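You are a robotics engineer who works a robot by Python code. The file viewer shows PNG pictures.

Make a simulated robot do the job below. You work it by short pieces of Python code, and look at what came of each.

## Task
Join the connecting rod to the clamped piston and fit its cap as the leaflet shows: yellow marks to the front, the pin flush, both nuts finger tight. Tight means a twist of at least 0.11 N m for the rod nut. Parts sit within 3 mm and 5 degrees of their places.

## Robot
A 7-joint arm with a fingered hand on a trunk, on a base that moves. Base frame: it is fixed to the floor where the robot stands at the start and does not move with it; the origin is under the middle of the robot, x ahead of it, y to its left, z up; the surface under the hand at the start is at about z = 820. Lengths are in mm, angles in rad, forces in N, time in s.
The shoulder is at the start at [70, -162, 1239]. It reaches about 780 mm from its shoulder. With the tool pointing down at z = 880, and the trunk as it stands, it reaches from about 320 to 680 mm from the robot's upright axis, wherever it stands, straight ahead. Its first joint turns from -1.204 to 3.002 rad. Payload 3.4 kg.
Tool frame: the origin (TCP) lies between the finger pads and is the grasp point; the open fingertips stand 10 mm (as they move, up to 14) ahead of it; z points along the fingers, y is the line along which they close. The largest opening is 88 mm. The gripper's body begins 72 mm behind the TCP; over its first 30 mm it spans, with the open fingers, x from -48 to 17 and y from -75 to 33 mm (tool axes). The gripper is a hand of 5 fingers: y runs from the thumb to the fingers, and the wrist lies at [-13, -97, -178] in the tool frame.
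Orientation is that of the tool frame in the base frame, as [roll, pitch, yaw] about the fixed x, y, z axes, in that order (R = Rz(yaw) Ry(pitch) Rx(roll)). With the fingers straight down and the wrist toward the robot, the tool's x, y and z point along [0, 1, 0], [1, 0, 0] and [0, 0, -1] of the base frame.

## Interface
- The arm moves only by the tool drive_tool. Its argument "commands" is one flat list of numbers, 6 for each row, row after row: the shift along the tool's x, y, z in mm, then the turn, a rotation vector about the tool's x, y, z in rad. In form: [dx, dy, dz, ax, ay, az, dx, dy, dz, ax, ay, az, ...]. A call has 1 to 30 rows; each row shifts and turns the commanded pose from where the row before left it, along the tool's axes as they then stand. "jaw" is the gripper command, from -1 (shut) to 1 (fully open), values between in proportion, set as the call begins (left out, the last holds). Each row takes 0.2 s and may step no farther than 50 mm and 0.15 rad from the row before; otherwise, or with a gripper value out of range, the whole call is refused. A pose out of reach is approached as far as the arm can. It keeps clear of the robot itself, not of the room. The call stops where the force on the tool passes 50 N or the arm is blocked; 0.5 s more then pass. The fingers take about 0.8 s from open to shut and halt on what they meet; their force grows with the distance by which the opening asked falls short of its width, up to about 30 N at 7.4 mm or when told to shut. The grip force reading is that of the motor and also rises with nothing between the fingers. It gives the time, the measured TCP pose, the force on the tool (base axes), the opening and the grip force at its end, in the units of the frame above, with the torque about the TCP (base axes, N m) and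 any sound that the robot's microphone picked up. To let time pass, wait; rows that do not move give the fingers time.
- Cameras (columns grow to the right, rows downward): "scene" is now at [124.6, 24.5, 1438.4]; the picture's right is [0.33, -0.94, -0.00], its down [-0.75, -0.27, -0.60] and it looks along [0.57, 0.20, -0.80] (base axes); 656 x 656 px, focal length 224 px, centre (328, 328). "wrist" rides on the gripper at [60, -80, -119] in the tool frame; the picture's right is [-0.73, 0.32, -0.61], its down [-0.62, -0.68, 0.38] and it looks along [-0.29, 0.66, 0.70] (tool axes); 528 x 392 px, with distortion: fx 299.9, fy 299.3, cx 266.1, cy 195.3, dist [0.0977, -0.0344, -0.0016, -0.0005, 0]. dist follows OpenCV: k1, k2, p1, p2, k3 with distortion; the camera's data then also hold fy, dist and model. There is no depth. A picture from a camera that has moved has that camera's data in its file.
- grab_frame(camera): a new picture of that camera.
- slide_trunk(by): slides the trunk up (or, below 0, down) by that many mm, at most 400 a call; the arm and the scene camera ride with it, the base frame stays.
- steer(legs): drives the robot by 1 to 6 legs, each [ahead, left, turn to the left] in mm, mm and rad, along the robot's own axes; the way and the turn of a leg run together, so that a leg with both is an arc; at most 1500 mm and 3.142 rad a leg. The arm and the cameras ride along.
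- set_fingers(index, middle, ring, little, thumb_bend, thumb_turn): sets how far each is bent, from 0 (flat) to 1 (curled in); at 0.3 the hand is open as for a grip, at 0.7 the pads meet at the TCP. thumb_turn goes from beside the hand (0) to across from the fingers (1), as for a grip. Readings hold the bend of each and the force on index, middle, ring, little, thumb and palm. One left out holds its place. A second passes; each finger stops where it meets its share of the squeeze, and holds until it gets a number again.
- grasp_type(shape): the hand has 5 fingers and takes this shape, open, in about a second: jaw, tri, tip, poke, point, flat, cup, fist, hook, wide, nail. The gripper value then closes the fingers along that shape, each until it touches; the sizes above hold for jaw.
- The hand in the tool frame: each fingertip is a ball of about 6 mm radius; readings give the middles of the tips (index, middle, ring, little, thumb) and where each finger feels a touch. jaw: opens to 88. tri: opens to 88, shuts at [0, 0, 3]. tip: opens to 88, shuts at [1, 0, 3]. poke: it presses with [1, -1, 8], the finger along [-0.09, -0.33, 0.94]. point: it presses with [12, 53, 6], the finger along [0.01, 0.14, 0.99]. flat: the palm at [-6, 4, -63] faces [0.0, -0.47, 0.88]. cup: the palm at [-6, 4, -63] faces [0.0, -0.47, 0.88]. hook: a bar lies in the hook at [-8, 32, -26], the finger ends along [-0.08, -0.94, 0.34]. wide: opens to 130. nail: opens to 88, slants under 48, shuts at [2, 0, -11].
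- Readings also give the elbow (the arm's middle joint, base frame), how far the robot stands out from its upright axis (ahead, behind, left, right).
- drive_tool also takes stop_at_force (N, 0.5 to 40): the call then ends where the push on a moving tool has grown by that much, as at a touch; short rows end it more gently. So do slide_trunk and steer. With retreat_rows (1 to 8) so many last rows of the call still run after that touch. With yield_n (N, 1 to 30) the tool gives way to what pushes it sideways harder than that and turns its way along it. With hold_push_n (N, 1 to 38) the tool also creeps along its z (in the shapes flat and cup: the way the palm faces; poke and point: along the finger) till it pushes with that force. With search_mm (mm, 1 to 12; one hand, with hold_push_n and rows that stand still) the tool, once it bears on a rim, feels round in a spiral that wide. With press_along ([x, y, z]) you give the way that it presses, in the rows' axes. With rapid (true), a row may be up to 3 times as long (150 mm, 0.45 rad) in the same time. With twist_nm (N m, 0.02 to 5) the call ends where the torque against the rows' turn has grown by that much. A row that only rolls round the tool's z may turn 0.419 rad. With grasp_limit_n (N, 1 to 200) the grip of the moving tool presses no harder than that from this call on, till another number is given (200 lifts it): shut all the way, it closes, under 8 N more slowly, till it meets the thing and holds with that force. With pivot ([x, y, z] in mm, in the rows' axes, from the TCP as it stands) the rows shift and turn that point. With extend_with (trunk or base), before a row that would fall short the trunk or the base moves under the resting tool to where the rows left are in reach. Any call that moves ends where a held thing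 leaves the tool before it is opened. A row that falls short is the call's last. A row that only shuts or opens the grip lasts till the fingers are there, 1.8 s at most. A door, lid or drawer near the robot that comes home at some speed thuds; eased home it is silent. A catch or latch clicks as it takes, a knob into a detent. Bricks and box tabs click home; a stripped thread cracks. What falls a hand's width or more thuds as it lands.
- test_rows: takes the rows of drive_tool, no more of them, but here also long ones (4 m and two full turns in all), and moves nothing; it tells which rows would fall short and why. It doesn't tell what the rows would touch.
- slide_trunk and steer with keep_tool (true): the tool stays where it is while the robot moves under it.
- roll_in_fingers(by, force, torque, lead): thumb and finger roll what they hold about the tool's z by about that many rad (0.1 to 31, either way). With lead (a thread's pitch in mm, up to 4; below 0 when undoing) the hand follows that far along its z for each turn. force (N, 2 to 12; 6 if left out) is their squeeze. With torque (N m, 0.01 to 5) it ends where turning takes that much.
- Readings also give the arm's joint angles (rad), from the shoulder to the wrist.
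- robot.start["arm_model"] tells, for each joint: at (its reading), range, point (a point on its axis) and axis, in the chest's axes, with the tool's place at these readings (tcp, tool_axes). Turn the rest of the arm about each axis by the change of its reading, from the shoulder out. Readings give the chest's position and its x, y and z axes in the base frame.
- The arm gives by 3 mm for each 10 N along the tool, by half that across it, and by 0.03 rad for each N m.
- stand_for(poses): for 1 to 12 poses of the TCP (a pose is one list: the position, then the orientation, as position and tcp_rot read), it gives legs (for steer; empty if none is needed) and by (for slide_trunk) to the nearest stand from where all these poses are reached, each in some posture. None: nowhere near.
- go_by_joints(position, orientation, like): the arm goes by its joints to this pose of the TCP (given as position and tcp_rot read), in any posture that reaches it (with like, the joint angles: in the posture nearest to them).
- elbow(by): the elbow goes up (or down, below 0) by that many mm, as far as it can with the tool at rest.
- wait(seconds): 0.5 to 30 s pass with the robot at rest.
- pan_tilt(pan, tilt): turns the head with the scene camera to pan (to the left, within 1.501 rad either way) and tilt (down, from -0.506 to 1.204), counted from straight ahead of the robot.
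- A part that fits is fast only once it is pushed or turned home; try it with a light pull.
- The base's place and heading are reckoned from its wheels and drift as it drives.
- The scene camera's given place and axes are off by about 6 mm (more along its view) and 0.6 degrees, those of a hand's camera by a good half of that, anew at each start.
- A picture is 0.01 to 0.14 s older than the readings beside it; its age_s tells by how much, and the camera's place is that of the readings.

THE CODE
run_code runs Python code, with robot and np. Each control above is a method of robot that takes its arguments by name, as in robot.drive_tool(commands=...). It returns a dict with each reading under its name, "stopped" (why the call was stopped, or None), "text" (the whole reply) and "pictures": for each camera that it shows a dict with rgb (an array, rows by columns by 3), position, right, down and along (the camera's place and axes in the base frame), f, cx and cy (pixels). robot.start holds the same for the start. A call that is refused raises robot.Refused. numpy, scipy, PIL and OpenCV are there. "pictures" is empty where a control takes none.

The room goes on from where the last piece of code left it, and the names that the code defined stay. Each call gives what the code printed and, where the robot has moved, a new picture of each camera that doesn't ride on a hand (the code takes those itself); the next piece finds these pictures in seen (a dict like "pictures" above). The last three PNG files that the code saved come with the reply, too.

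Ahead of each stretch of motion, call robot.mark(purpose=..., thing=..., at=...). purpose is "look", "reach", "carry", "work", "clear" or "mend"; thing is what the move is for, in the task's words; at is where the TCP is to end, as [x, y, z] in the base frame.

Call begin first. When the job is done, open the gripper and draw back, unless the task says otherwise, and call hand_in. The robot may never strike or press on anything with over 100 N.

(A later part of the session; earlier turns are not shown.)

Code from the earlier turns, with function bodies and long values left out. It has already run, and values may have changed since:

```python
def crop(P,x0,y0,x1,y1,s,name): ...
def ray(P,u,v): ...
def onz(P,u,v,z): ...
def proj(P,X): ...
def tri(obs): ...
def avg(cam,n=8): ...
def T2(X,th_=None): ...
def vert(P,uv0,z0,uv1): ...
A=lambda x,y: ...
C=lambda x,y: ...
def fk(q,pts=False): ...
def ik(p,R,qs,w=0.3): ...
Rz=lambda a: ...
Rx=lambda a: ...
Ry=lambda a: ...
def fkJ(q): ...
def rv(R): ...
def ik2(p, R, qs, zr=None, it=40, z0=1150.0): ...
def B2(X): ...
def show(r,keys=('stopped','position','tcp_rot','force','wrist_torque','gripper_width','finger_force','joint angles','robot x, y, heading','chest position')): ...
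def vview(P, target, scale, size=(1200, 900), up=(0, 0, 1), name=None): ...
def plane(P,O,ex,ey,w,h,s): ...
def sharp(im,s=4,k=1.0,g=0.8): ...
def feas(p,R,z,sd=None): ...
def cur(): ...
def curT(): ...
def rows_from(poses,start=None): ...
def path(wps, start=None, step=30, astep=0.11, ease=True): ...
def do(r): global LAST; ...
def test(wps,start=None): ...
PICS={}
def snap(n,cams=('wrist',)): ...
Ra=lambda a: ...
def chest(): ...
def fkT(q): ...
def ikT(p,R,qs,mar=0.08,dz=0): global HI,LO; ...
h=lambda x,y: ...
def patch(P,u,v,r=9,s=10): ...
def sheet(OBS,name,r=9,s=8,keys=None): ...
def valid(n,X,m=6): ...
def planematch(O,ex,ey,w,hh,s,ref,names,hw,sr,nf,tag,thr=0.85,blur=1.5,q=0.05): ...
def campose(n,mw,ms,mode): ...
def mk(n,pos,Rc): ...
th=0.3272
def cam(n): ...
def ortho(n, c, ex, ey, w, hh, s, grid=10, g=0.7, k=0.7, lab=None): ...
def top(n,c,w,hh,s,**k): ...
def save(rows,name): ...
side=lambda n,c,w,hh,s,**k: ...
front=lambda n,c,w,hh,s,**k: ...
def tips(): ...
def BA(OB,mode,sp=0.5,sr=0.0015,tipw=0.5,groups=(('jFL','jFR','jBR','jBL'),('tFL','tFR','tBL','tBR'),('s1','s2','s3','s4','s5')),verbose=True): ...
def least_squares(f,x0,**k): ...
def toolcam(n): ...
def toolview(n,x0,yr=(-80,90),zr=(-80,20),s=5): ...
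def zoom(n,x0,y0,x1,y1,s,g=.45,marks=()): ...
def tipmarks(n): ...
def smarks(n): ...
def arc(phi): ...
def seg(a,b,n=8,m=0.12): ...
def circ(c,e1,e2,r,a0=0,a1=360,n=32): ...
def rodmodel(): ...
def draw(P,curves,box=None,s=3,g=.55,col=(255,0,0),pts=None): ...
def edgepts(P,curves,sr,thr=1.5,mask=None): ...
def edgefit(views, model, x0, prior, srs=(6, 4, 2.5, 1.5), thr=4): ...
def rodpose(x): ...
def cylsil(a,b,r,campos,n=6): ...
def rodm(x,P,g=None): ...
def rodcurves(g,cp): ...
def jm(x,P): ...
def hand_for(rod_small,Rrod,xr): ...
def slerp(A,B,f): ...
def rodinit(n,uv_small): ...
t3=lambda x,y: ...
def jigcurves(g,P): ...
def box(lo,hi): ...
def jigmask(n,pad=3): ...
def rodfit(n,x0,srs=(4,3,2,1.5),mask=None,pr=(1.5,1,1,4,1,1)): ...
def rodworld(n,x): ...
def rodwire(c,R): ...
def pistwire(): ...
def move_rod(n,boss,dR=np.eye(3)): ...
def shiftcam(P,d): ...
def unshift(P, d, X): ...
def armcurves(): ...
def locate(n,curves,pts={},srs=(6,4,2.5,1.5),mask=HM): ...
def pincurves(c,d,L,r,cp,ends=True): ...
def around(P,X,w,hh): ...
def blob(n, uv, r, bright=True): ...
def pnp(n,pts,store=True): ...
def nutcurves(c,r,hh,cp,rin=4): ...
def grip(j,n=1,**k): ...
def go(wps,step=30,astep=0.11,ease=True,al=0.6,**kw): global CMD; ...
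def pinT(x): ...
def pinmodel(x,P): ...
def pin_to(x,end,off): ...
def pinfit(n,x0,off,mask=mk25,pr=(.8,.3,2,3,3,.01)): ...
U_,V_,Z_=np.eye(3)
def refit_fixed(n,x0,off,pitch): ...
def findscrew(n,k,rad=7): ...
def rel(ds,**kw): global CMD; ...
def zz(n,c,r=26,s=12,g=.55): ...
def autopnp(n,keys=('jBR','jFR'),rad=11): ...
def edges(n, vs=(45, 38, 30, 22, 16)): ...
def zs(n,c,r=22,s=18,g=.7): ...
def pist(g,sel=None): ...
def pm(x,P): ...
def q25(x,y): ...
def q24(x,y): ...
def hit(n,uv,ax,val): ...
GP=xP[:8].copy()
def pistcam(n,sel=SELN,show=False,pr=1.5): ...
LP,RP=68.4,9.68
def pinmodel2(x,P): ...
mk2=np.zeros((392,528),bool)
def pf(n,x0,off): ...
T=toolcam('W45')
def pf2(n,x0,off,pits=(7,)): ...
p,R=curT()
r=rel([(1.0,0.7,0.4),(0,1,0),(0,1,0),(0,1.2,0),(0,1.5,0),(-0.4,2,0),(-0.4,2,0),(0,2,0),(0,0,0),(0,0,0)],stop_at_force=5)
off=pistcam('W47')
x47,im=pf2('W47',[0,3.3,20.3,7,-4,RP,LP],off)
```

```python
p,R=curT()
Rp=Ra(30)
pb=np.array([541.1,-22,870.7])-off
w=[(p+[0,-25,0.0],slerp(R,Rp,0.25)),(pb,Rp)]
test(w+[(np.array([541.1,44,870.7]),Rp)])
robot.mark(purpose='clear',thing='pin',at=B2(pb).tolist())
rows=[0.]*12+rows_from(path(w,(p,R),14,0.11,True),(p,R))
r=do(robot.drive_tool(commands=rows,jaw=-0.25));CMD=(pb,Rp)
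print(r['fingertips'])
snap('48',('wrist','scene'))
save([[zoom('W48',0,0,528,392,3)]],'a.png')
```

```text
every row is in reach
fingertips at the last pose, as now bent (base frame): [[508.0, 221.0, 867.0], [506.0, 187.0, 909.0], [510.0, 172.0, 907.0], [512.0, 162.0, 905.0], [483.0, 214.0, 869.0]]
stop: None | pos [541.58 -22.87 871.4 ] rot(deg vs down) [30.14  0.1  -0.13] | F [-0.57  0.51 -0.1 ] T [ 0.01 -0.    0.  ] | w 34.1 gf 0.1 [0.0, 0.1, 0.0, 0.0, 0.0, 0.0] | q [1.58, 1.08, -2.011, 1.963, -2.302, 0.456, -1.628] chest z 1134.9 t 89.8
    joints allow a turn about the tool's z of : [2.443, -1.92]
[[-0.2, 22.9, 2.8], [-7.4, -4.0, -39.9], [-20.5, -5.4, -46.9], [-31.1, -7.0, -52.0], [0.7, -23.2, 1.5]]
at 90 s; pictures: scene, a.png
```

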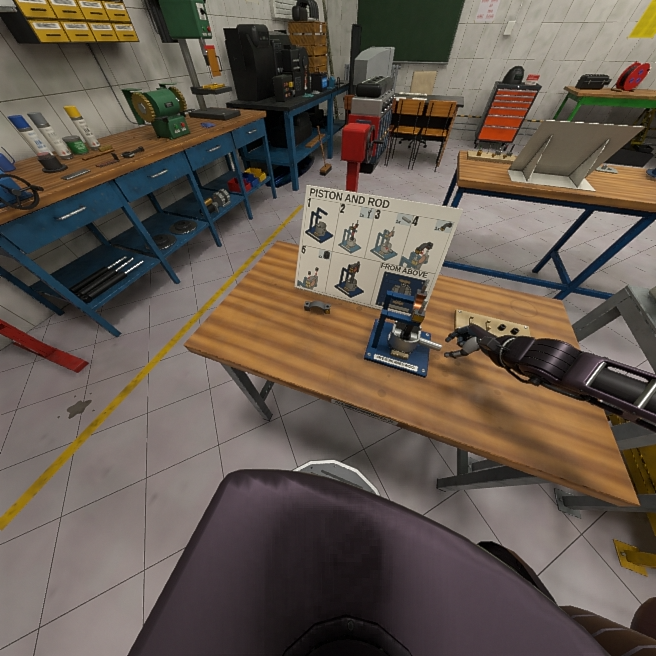

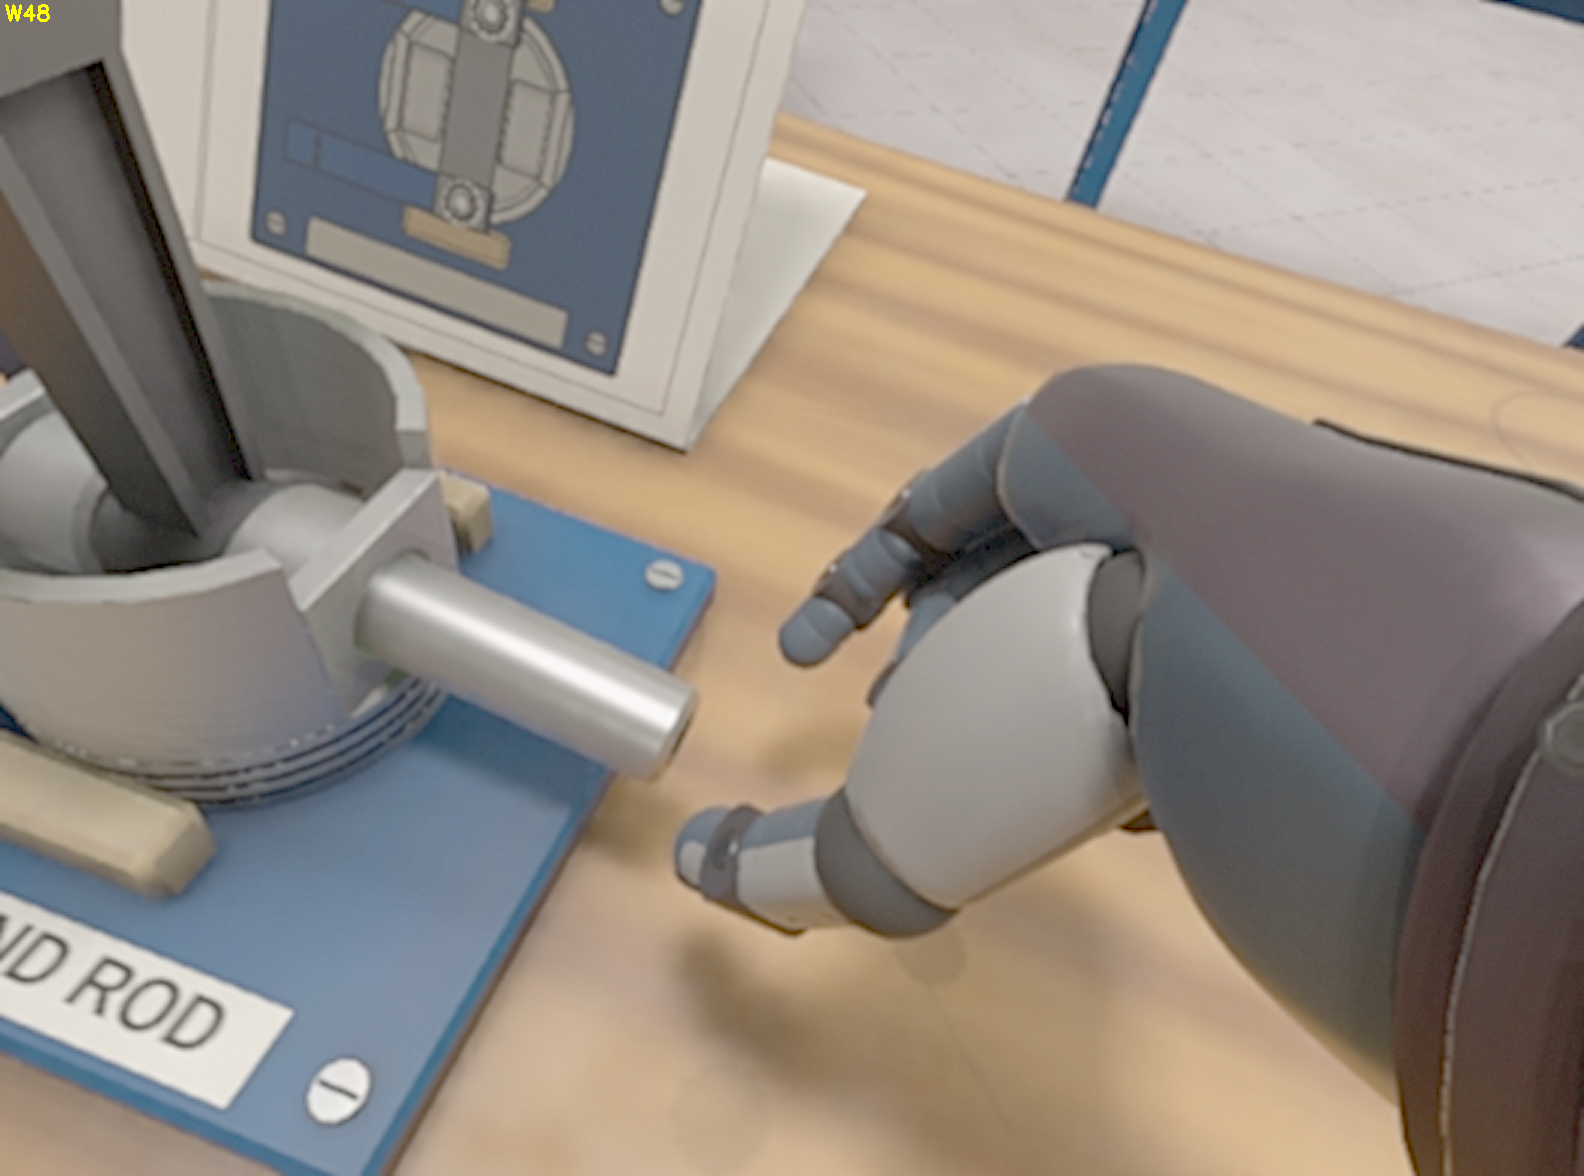

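```python
SEL48={'Fo':(13,27),'Fi':(13,27),'Bo':(0,14),'Bi':(0,14),'Ro':(0,10),'Ri':(1,10)}
off=pistcam('W48',SEL48)
P=cam('W48')
def pinb(x,P):  # x: v of outer end, du, dz at that end, radius
    a=np.array([540.56,56,868.3]);b=np.array([540.56+x[1],x[0],868.3+x[2]]);d=(a-b)/np.linalg.norm(a-b)
    M=cylsil(b+d*3,b+d*45,x[3],P['position'],14);w=P['position']-b;w-=d*(w@d);w/=np.linalg.norm(w)
    return M+[circ(b,-w,np.cross(d,w),x[3]-.8,-65,65,11)]
x,sd,E,e=edgefit([(P,None)],pinb,[-5.4,0,-1,9.6],[3,.3,3,.5],srs=(5,3,2,1.5));print(x,sd,e)
save([[draw(P,pinb(x,P),(100,160,260,280),6,pts=E[0]),zoom('W48',200,210,260,270,12)]],'a.png')
```

```text
W48 off [0.1  0.37 0.03] [0.21 0.18 0.27] 0.24 true TCP [541.68 -22.5  871.43]
[-6.18 -0.2  -8.52  9.83] [0.09 0.39 0.71 0.05] 0.11283420650328146
at 90 s; pictures: a.png
```

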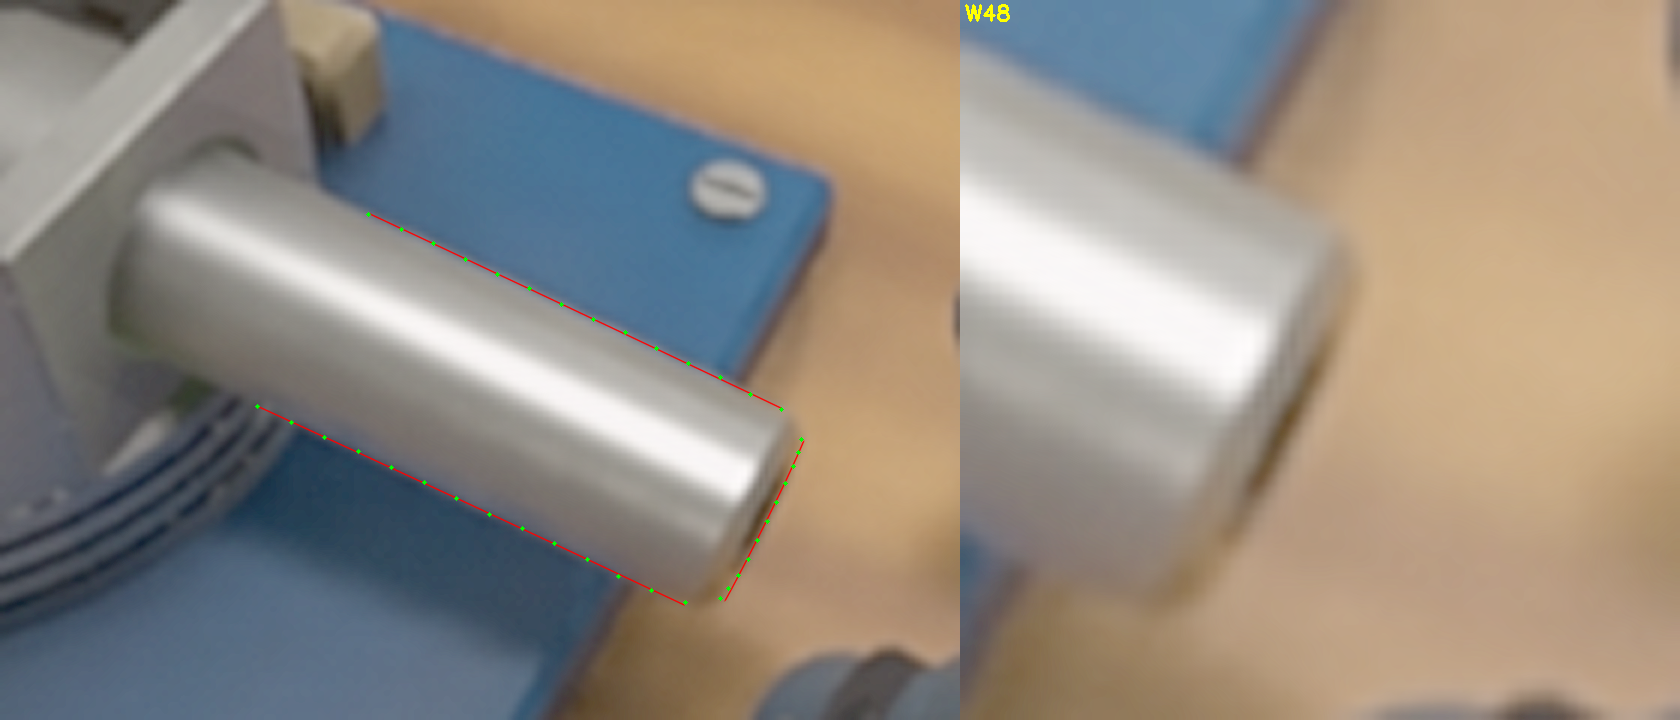

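```python
p,R=curT()
def tp(v,z): return (np.array([541.0,v,z])-off,Rp)
w=[tp(-21.5,868),tp(-20,864.5),tp(-18,863.2),tp(-14,863.2),tp(-9,865.8),tp(-3.5,868),tp(1.5,869),tp(6.5,869.6),tp(11.5,870),tp(16.5,870.2),tp(21.5,870.4),tp(26.5,870.5),tp(31,870.6),tp(34,870.6)]
robot.mark(purpose='work',thing='pin',at=B2(w[-1][0]).tolist())
r=do(robot.drive_tool(commands=rows_from(w,(p,R)),jaw=-0.97,stop_at_force=8));CMD=None
print(r['fingertips'],r.get('touch'))
snap('49',('wrist','scene'))
save([[zoom('W49',0,0,528,392,3)]],'a.png')
```

```text
stop: None | pos [541.29  34.78 870.  ] rot(deg vs down) [30.02  0.07 -0.24] | F [-0.64 -0.63  0.3 ] T [-0.03 -0.03 -0.04] | w 0.0 gf 15.1 [0.0, 0.0, 0.0, 0.0, 0.0, 0.0] | q [1.475, 0.958, -1.883, 2.012, -2.459, 0.614, -1.435] chest z 1134.9 t 93.2
    joints allow a turn about the tool's z of : [2.618, -2.094]
[[2.6, 1.4, 3.3], [-7.1, -2.8, -48.9], [-20.9, -3.8, -55.2], [-31.2, -4.9, -58.9], [-4.0, -1.2, 1.6]] None
at 93 s; pictures: scene, a.png
```

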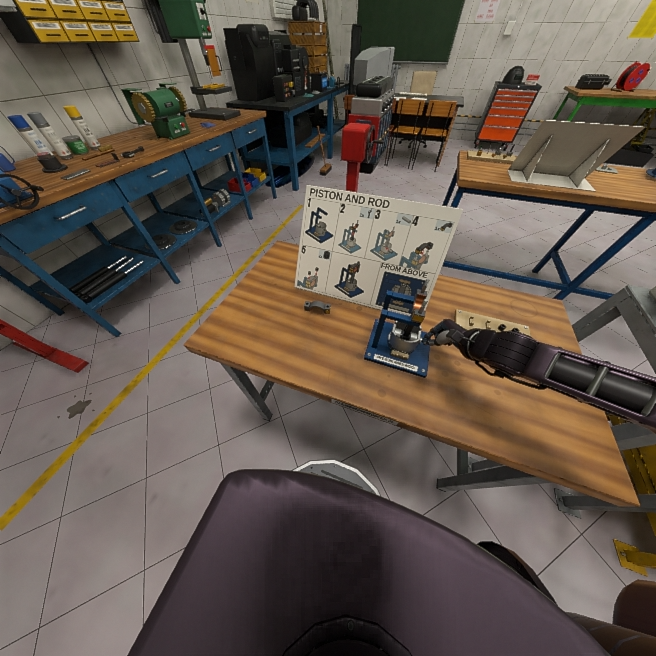

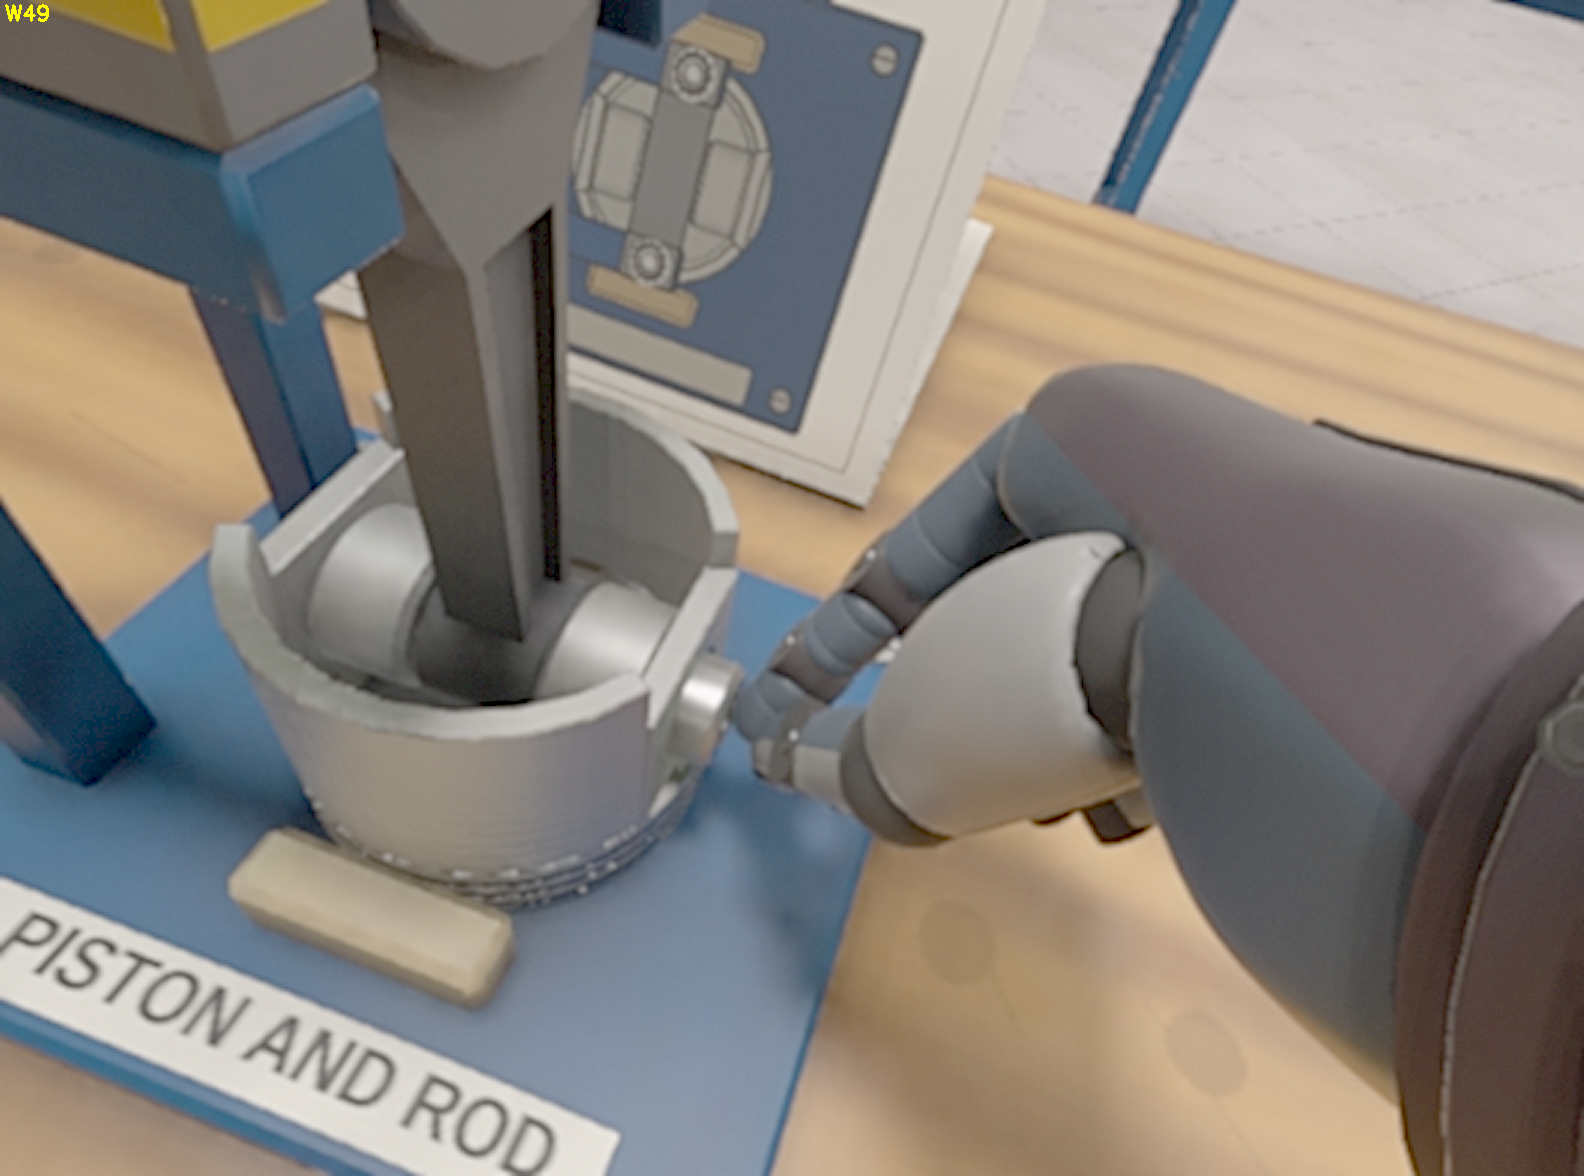

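```python
SEL49={'Fo':(1,27),'Fi':(1,27),'Bo':(0,12),'Bi':(0,12),'Ro':(0,10),'Ri':(2,10),'Lo':(1,10),'Li':(1,10)}
off=pistcam('W49',SEL49)
P=cam('W49');print(P['position'])
VF=GP[1]-GP[6];print(VF,GP[1]+GP[6])
cs3=[circ([540.56,v,867.9],U_,Z_,9.7) for v in (VF,44,43)]
save([[draw(P,cs3,(205,195,275,275),12),zoom('W49',205,195,275,275,12)]],'a.png')
save([[top('W49',(540.5,47,868),40,40,20),top('W49',(540.5,47,876),40,40,20)]],'b.png')
```

```text
W49 off [-0.77 -0.49 -0.75] [0.07 0.06 0.11] 0.3 true TCP [540.53  34.28 869.25]
[ 456.25   25.31 1004.39]
50.22475391059491 119.19985437635656
at 93 s; pictures: a.png, b.png
```

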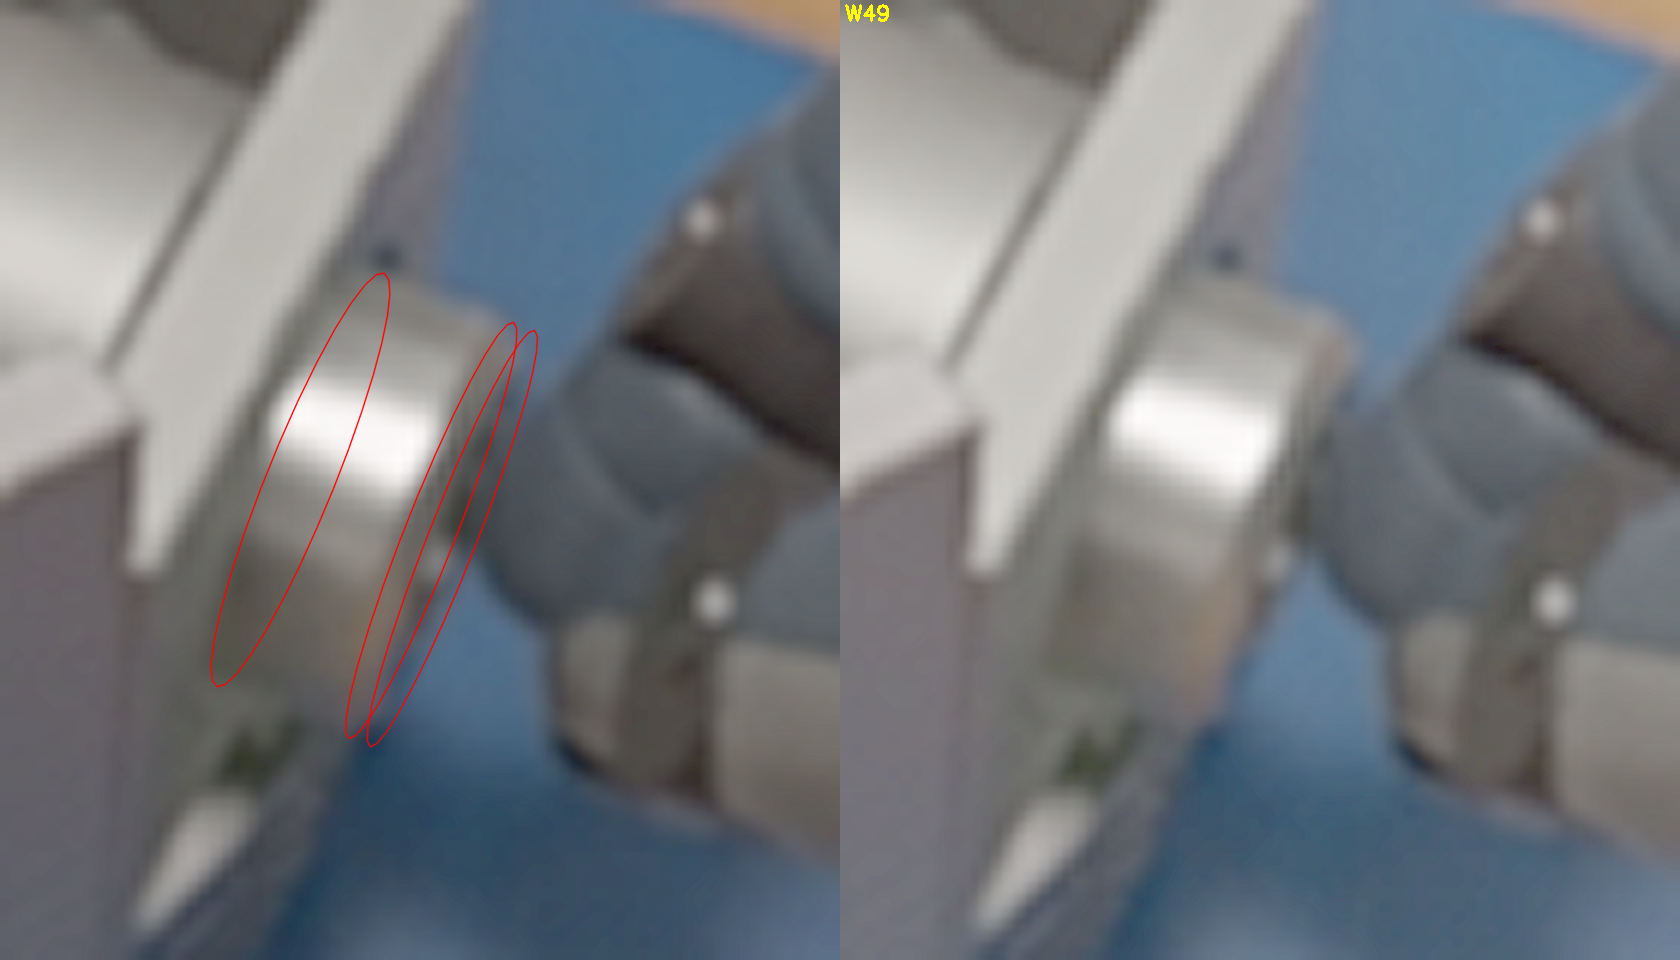

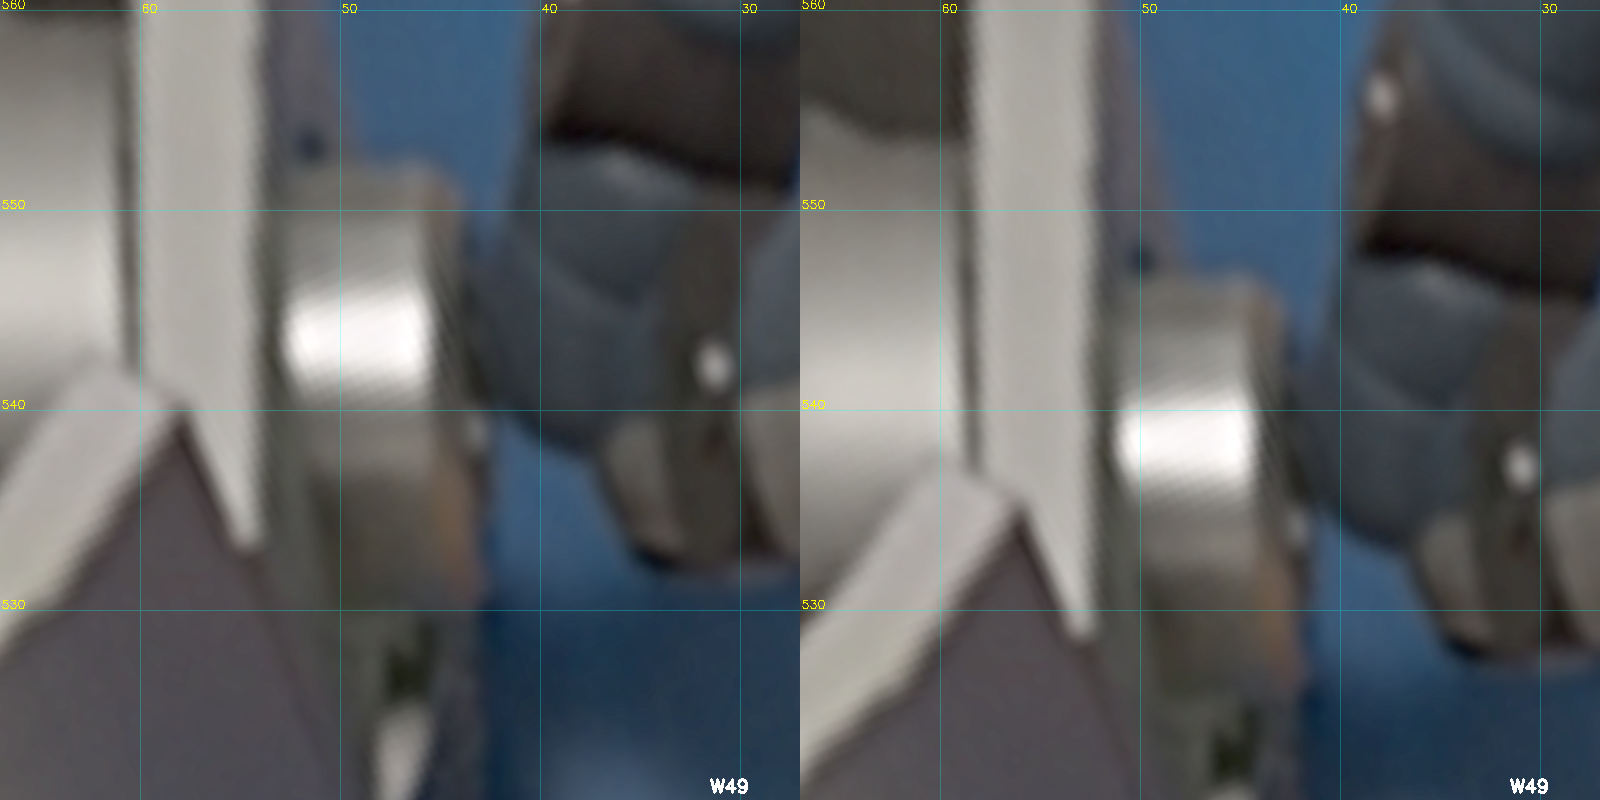

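```python
p,R=curT()
robot.mark(purpose='work',thing='pin',at=B2(p+[0,6.6,0.5]).tolist())
r=rel([(0,2,0.3),(0,2,0.2),(0,1.6,0),(0,1.0,0),(0,0,0),(0,0,0)],stop_at_force=10)
print(r['fingertips'],r.get('touch'))
snap('50')
off=pistcam('W50',SEL49);P=cam('W50')
cs3=[circ([540.56,v,867.9],U_,Z_,9.7) for v in (VF,)]
save([[draw(P,cs3,(210,195,280,275),12),zoom('W50',210,195,280,275,12)]],'a.png')
save([[top('W50',(540.5,47,868),40,40,20),top('W50',(540.5,47,876),40,40,20)]],'b.png')
```

```text
stop: None | pos [541.51  39.77 869.9 ] rot(deg vs down) [30.02  0.1  -0.13] | F [-0.5  0.7 -0.4] T [ 0.01 -0.03  0.03] | w 0.0 gf 14.8 [0.0, 0.1, 0.1, 0.0, 0.0, 0.0] | q [1.48, 0.939, -1.897, 2.011, -2.487, 0.618, -1.4] chest z 1138.6 t 94.5
    mean force : [0.04, 0.0, 0.08]
    joints allow a turn about the tool's z of : [2.618, -2.094]
[[2.6, 1.4, 3.3], [-7.1, -2.8, -48.9], [-20.5, -3.0, -54.7], [-31.2, -4.9, -58.9], [-4.0, -1.2, 1.6]] None
W50 off [-1.04  0.1  -0.17] [0.07 0.05 0.11] 0.29 true TCP [540.47  39.88 869.73]
at 95 s; pictures: scene, a.png, b.png
```

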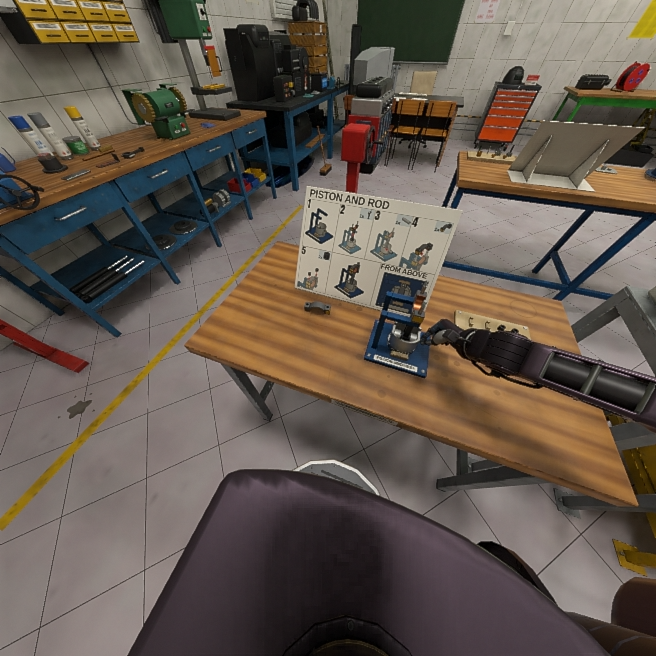

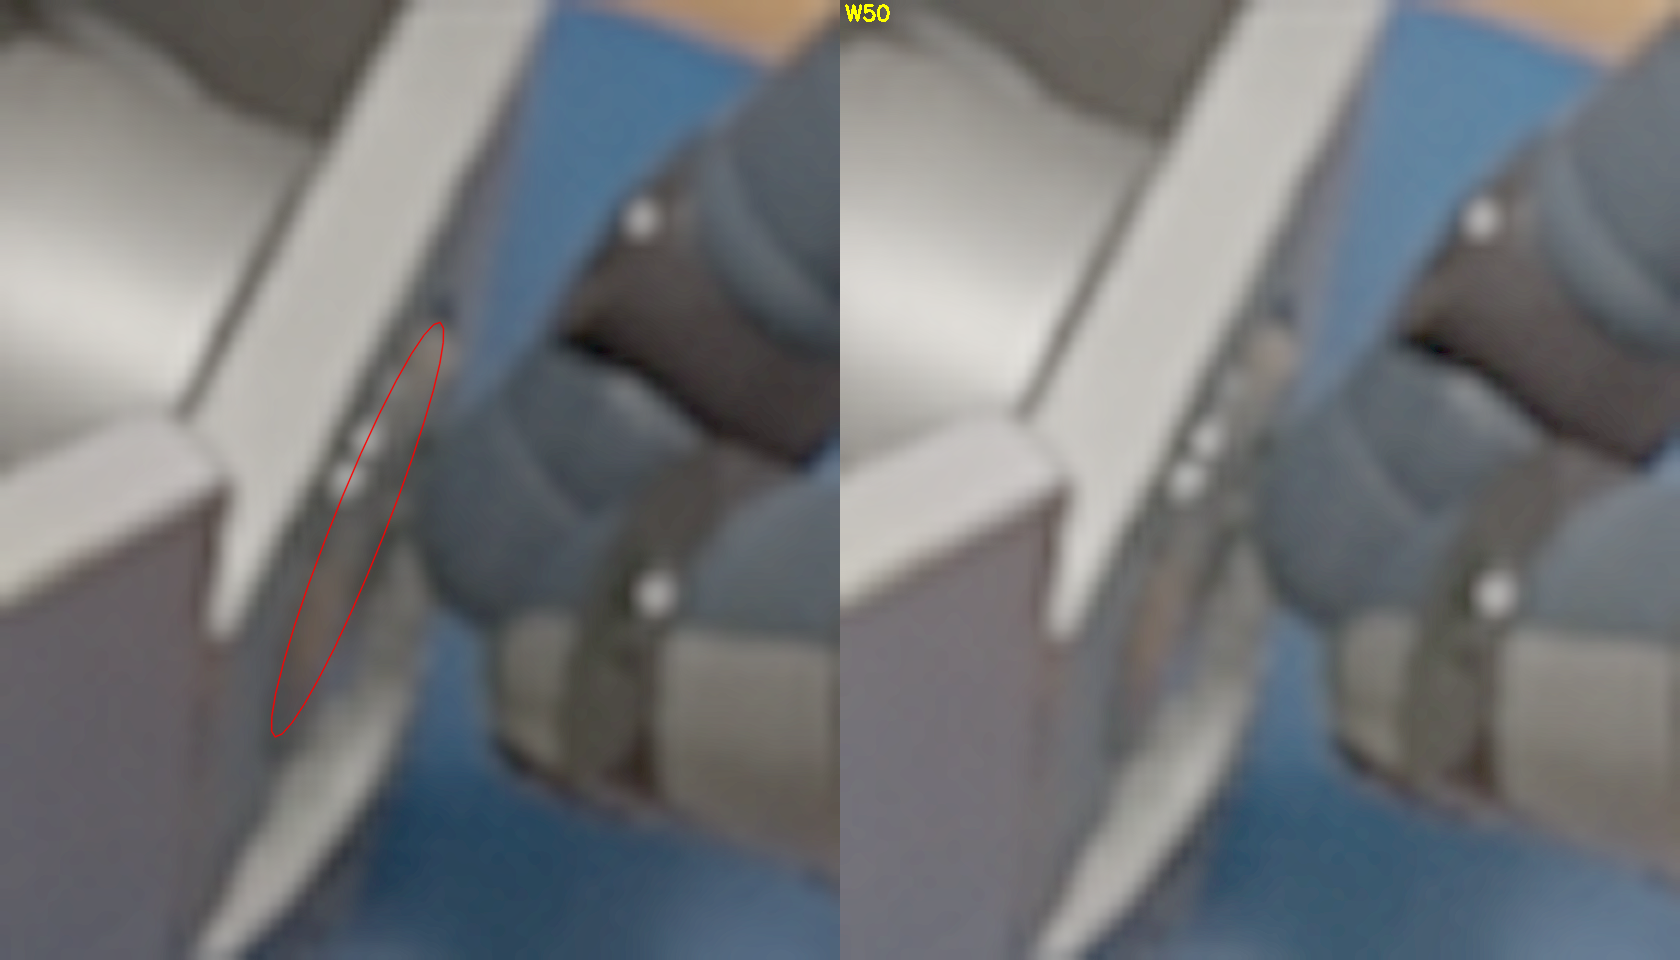

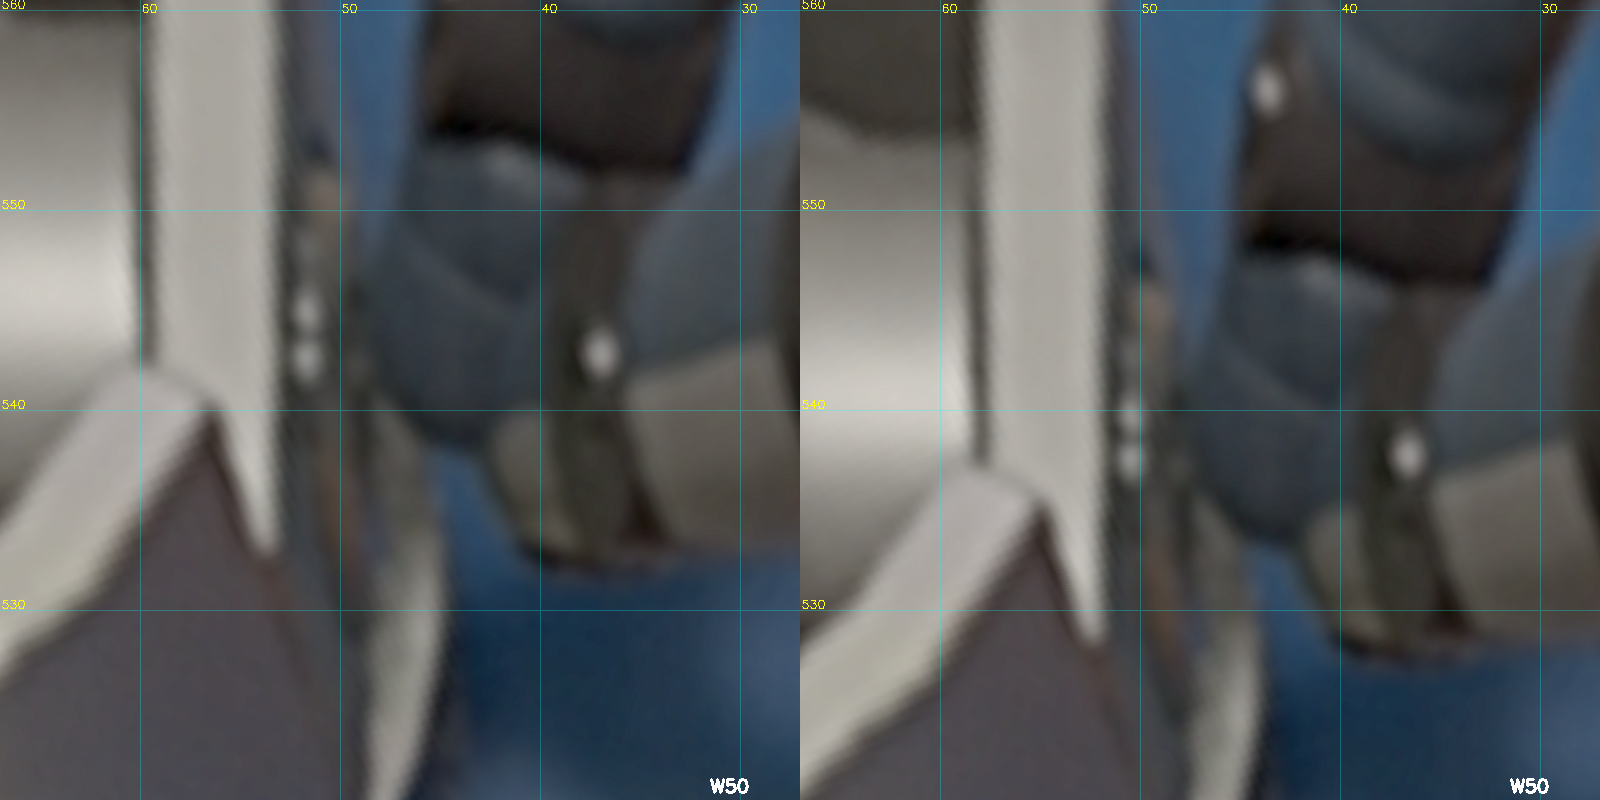

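```python
r=rel([(0,1.5,0),(0,0,0),(0,0,0)],stop_at_force=10)
snap('51')
off=pistcam('W51',SEL49);P=cam('W51')
save([[draw(P,cs3,(210,195,280,275),12),zoom('W51',210,195,280,275,12)]],'a.png')
```

```text
stop: None | pos [541.26  40.6  870.5 ] rot(deg vs down) [30.02  0.07 -0.24] | F [-0.13 -0.7   0.  ] T [-0.01  0.01  0.03] | w 0.0 gf 14.7 [0.0, 0.0, 0.0, 0.1, 0.1, 0.0] | q [1.478, 0.935, -1.895, 2.011, -2.487, 0.621, -1.396] chest z 1138.6 t 95.5
    mean force : [0.23, -0.42, -0.18]
    joints allow a turn about the tool's z of : [2.618, -2.094]
W51 off [-0.61  0.65 -0.53] [0.06 0.05 0.1 ] 0.28 true TCP [540.65  41.24 869.97]
at 96 s; pictures: scene, a.png
```

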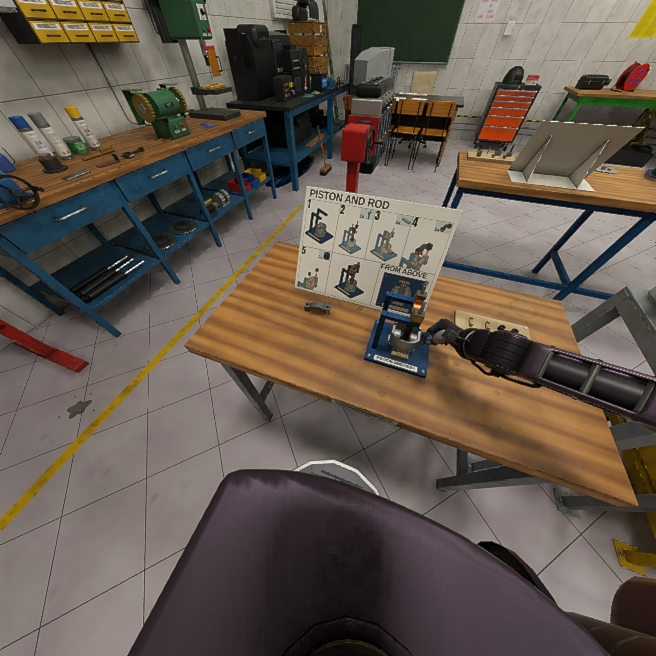

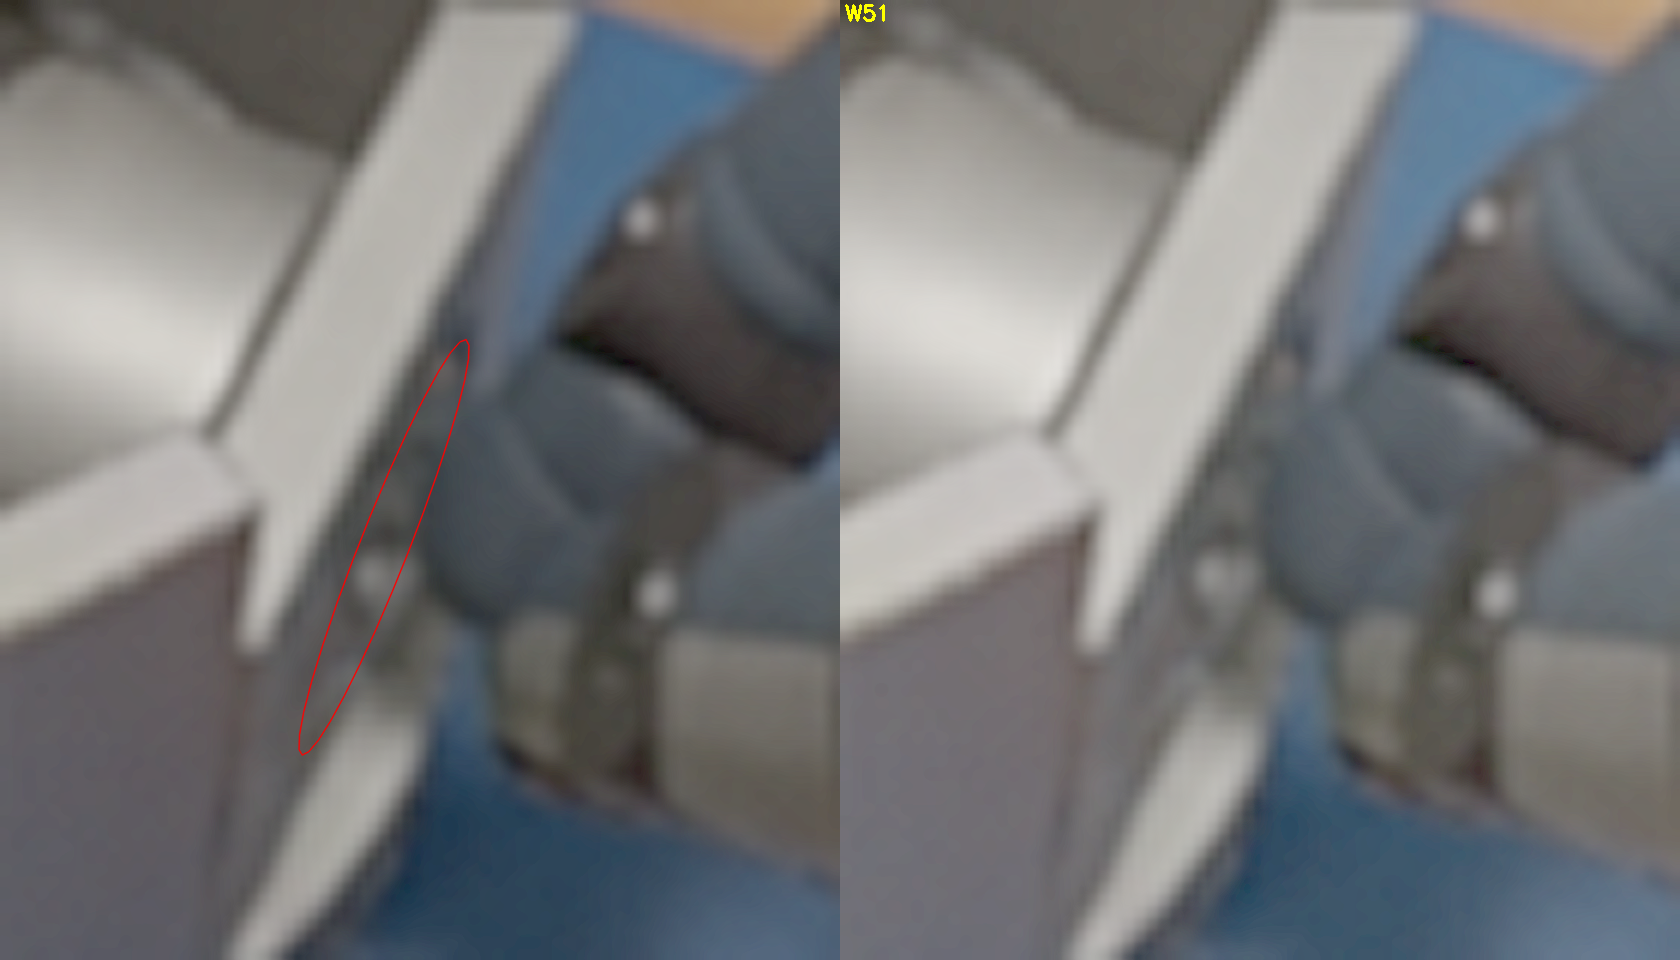

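```python
snap('51',('scene',))
c=np.array([594,346,835.])
L=[]
for n in PICS:
    P=cam(n);uv=proj(P,c)[0];d=P['position']-c;H,W=P['rgb'].shape[:2]
    if 5<uv[0]<W-5 and 5<uv[1]<H-5 and (-d)@P['along']>0: L.append(n);print(n,uv.round(),d.round())
```

```text
W0 [120. 151.] [-219. -399.  452.]
S0 [229. 324.] [-476. -356.  611.]
S1 [319. 326.] [-441. -192.  611.]
S2 [319. 306.] [-440. -189.  511.]
S4 [318. 306.] [-441. -190.  510.]
S5 [318. 306.] [-441. -191.  510.]
S6 [318. 306.] [-441. -191.  510.]
S7 [318. 305.] [-441. -191.  508.]
S8 [319. 305.] [-442. -190.  508.]
S9 [318. 305.] [-441. -191.  508.]
S16 [318. 305.] [-440. -191.  508.]
S17 [319. 306.] [-439. -189.  508.]
S18 [319. 306.] [-439. -188.  508.]
S20 [319. 306.] [-439. -188.  508.]
S21 [319. 306.] [-439. -188.  508.]
S22 [319. 306.] [-439. -188.  508.]
S23 [319. 306.] [-440. -188.  508.]
S24 [318. 306.] [-440. -190.  509.]
S26 [318. 305.] [-440. -190.  508.]
S27 [318. 305.] [-440. -190.  508.]
S32 [318. 305.] [-440. -191.  508.]
S33 [318. 305.] [-440. -190.  508.]
S39 [318. 305.] [-440. -192.  508.]
S40 [318. 305.] [-440. -192.  508.]
S43 [318. 305.] [-440. -190.  508.]
S45 [318. 305.] [-440. -190.  508.]
S47 [319. 305.] [-440. -189.  508.]
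S48 [318. 305.] [-440. -190.  508.]
S49 [318. 305.] [-440. -190.  508.]
S51 [318. 306.] [-440. -190.  511.]
at 96 s; pictures: none, as the robot has not moved
```

```python
def zc(n,c,r=22,s=14,g=.6):
    uv=proj(cam(n),np.array(c,float))[0].round().astype(int);return zoom(n,uv[0]-r,uv[1]-r,uv[0]+r,uv[1]+r,s,g)
ims=[zc(n,c) for n in ['S51','S1','S0']]+[zc('W0',c,44,7),zc('S47',(541,85,990)),zc('S51',(541,85,990))]
save([ims[:3],ims[3:]],'a.png')
ims=[top(n,(594,346,z),110,90,6) for n,z in [('S51',820),('S1',820),('W0',820),('S51',840),('S1',840),('W0',840)]]
save([ims[:3],ims[3:]],'b.png')
```

```text
at 96 s; pictures: a.png, b.png
```

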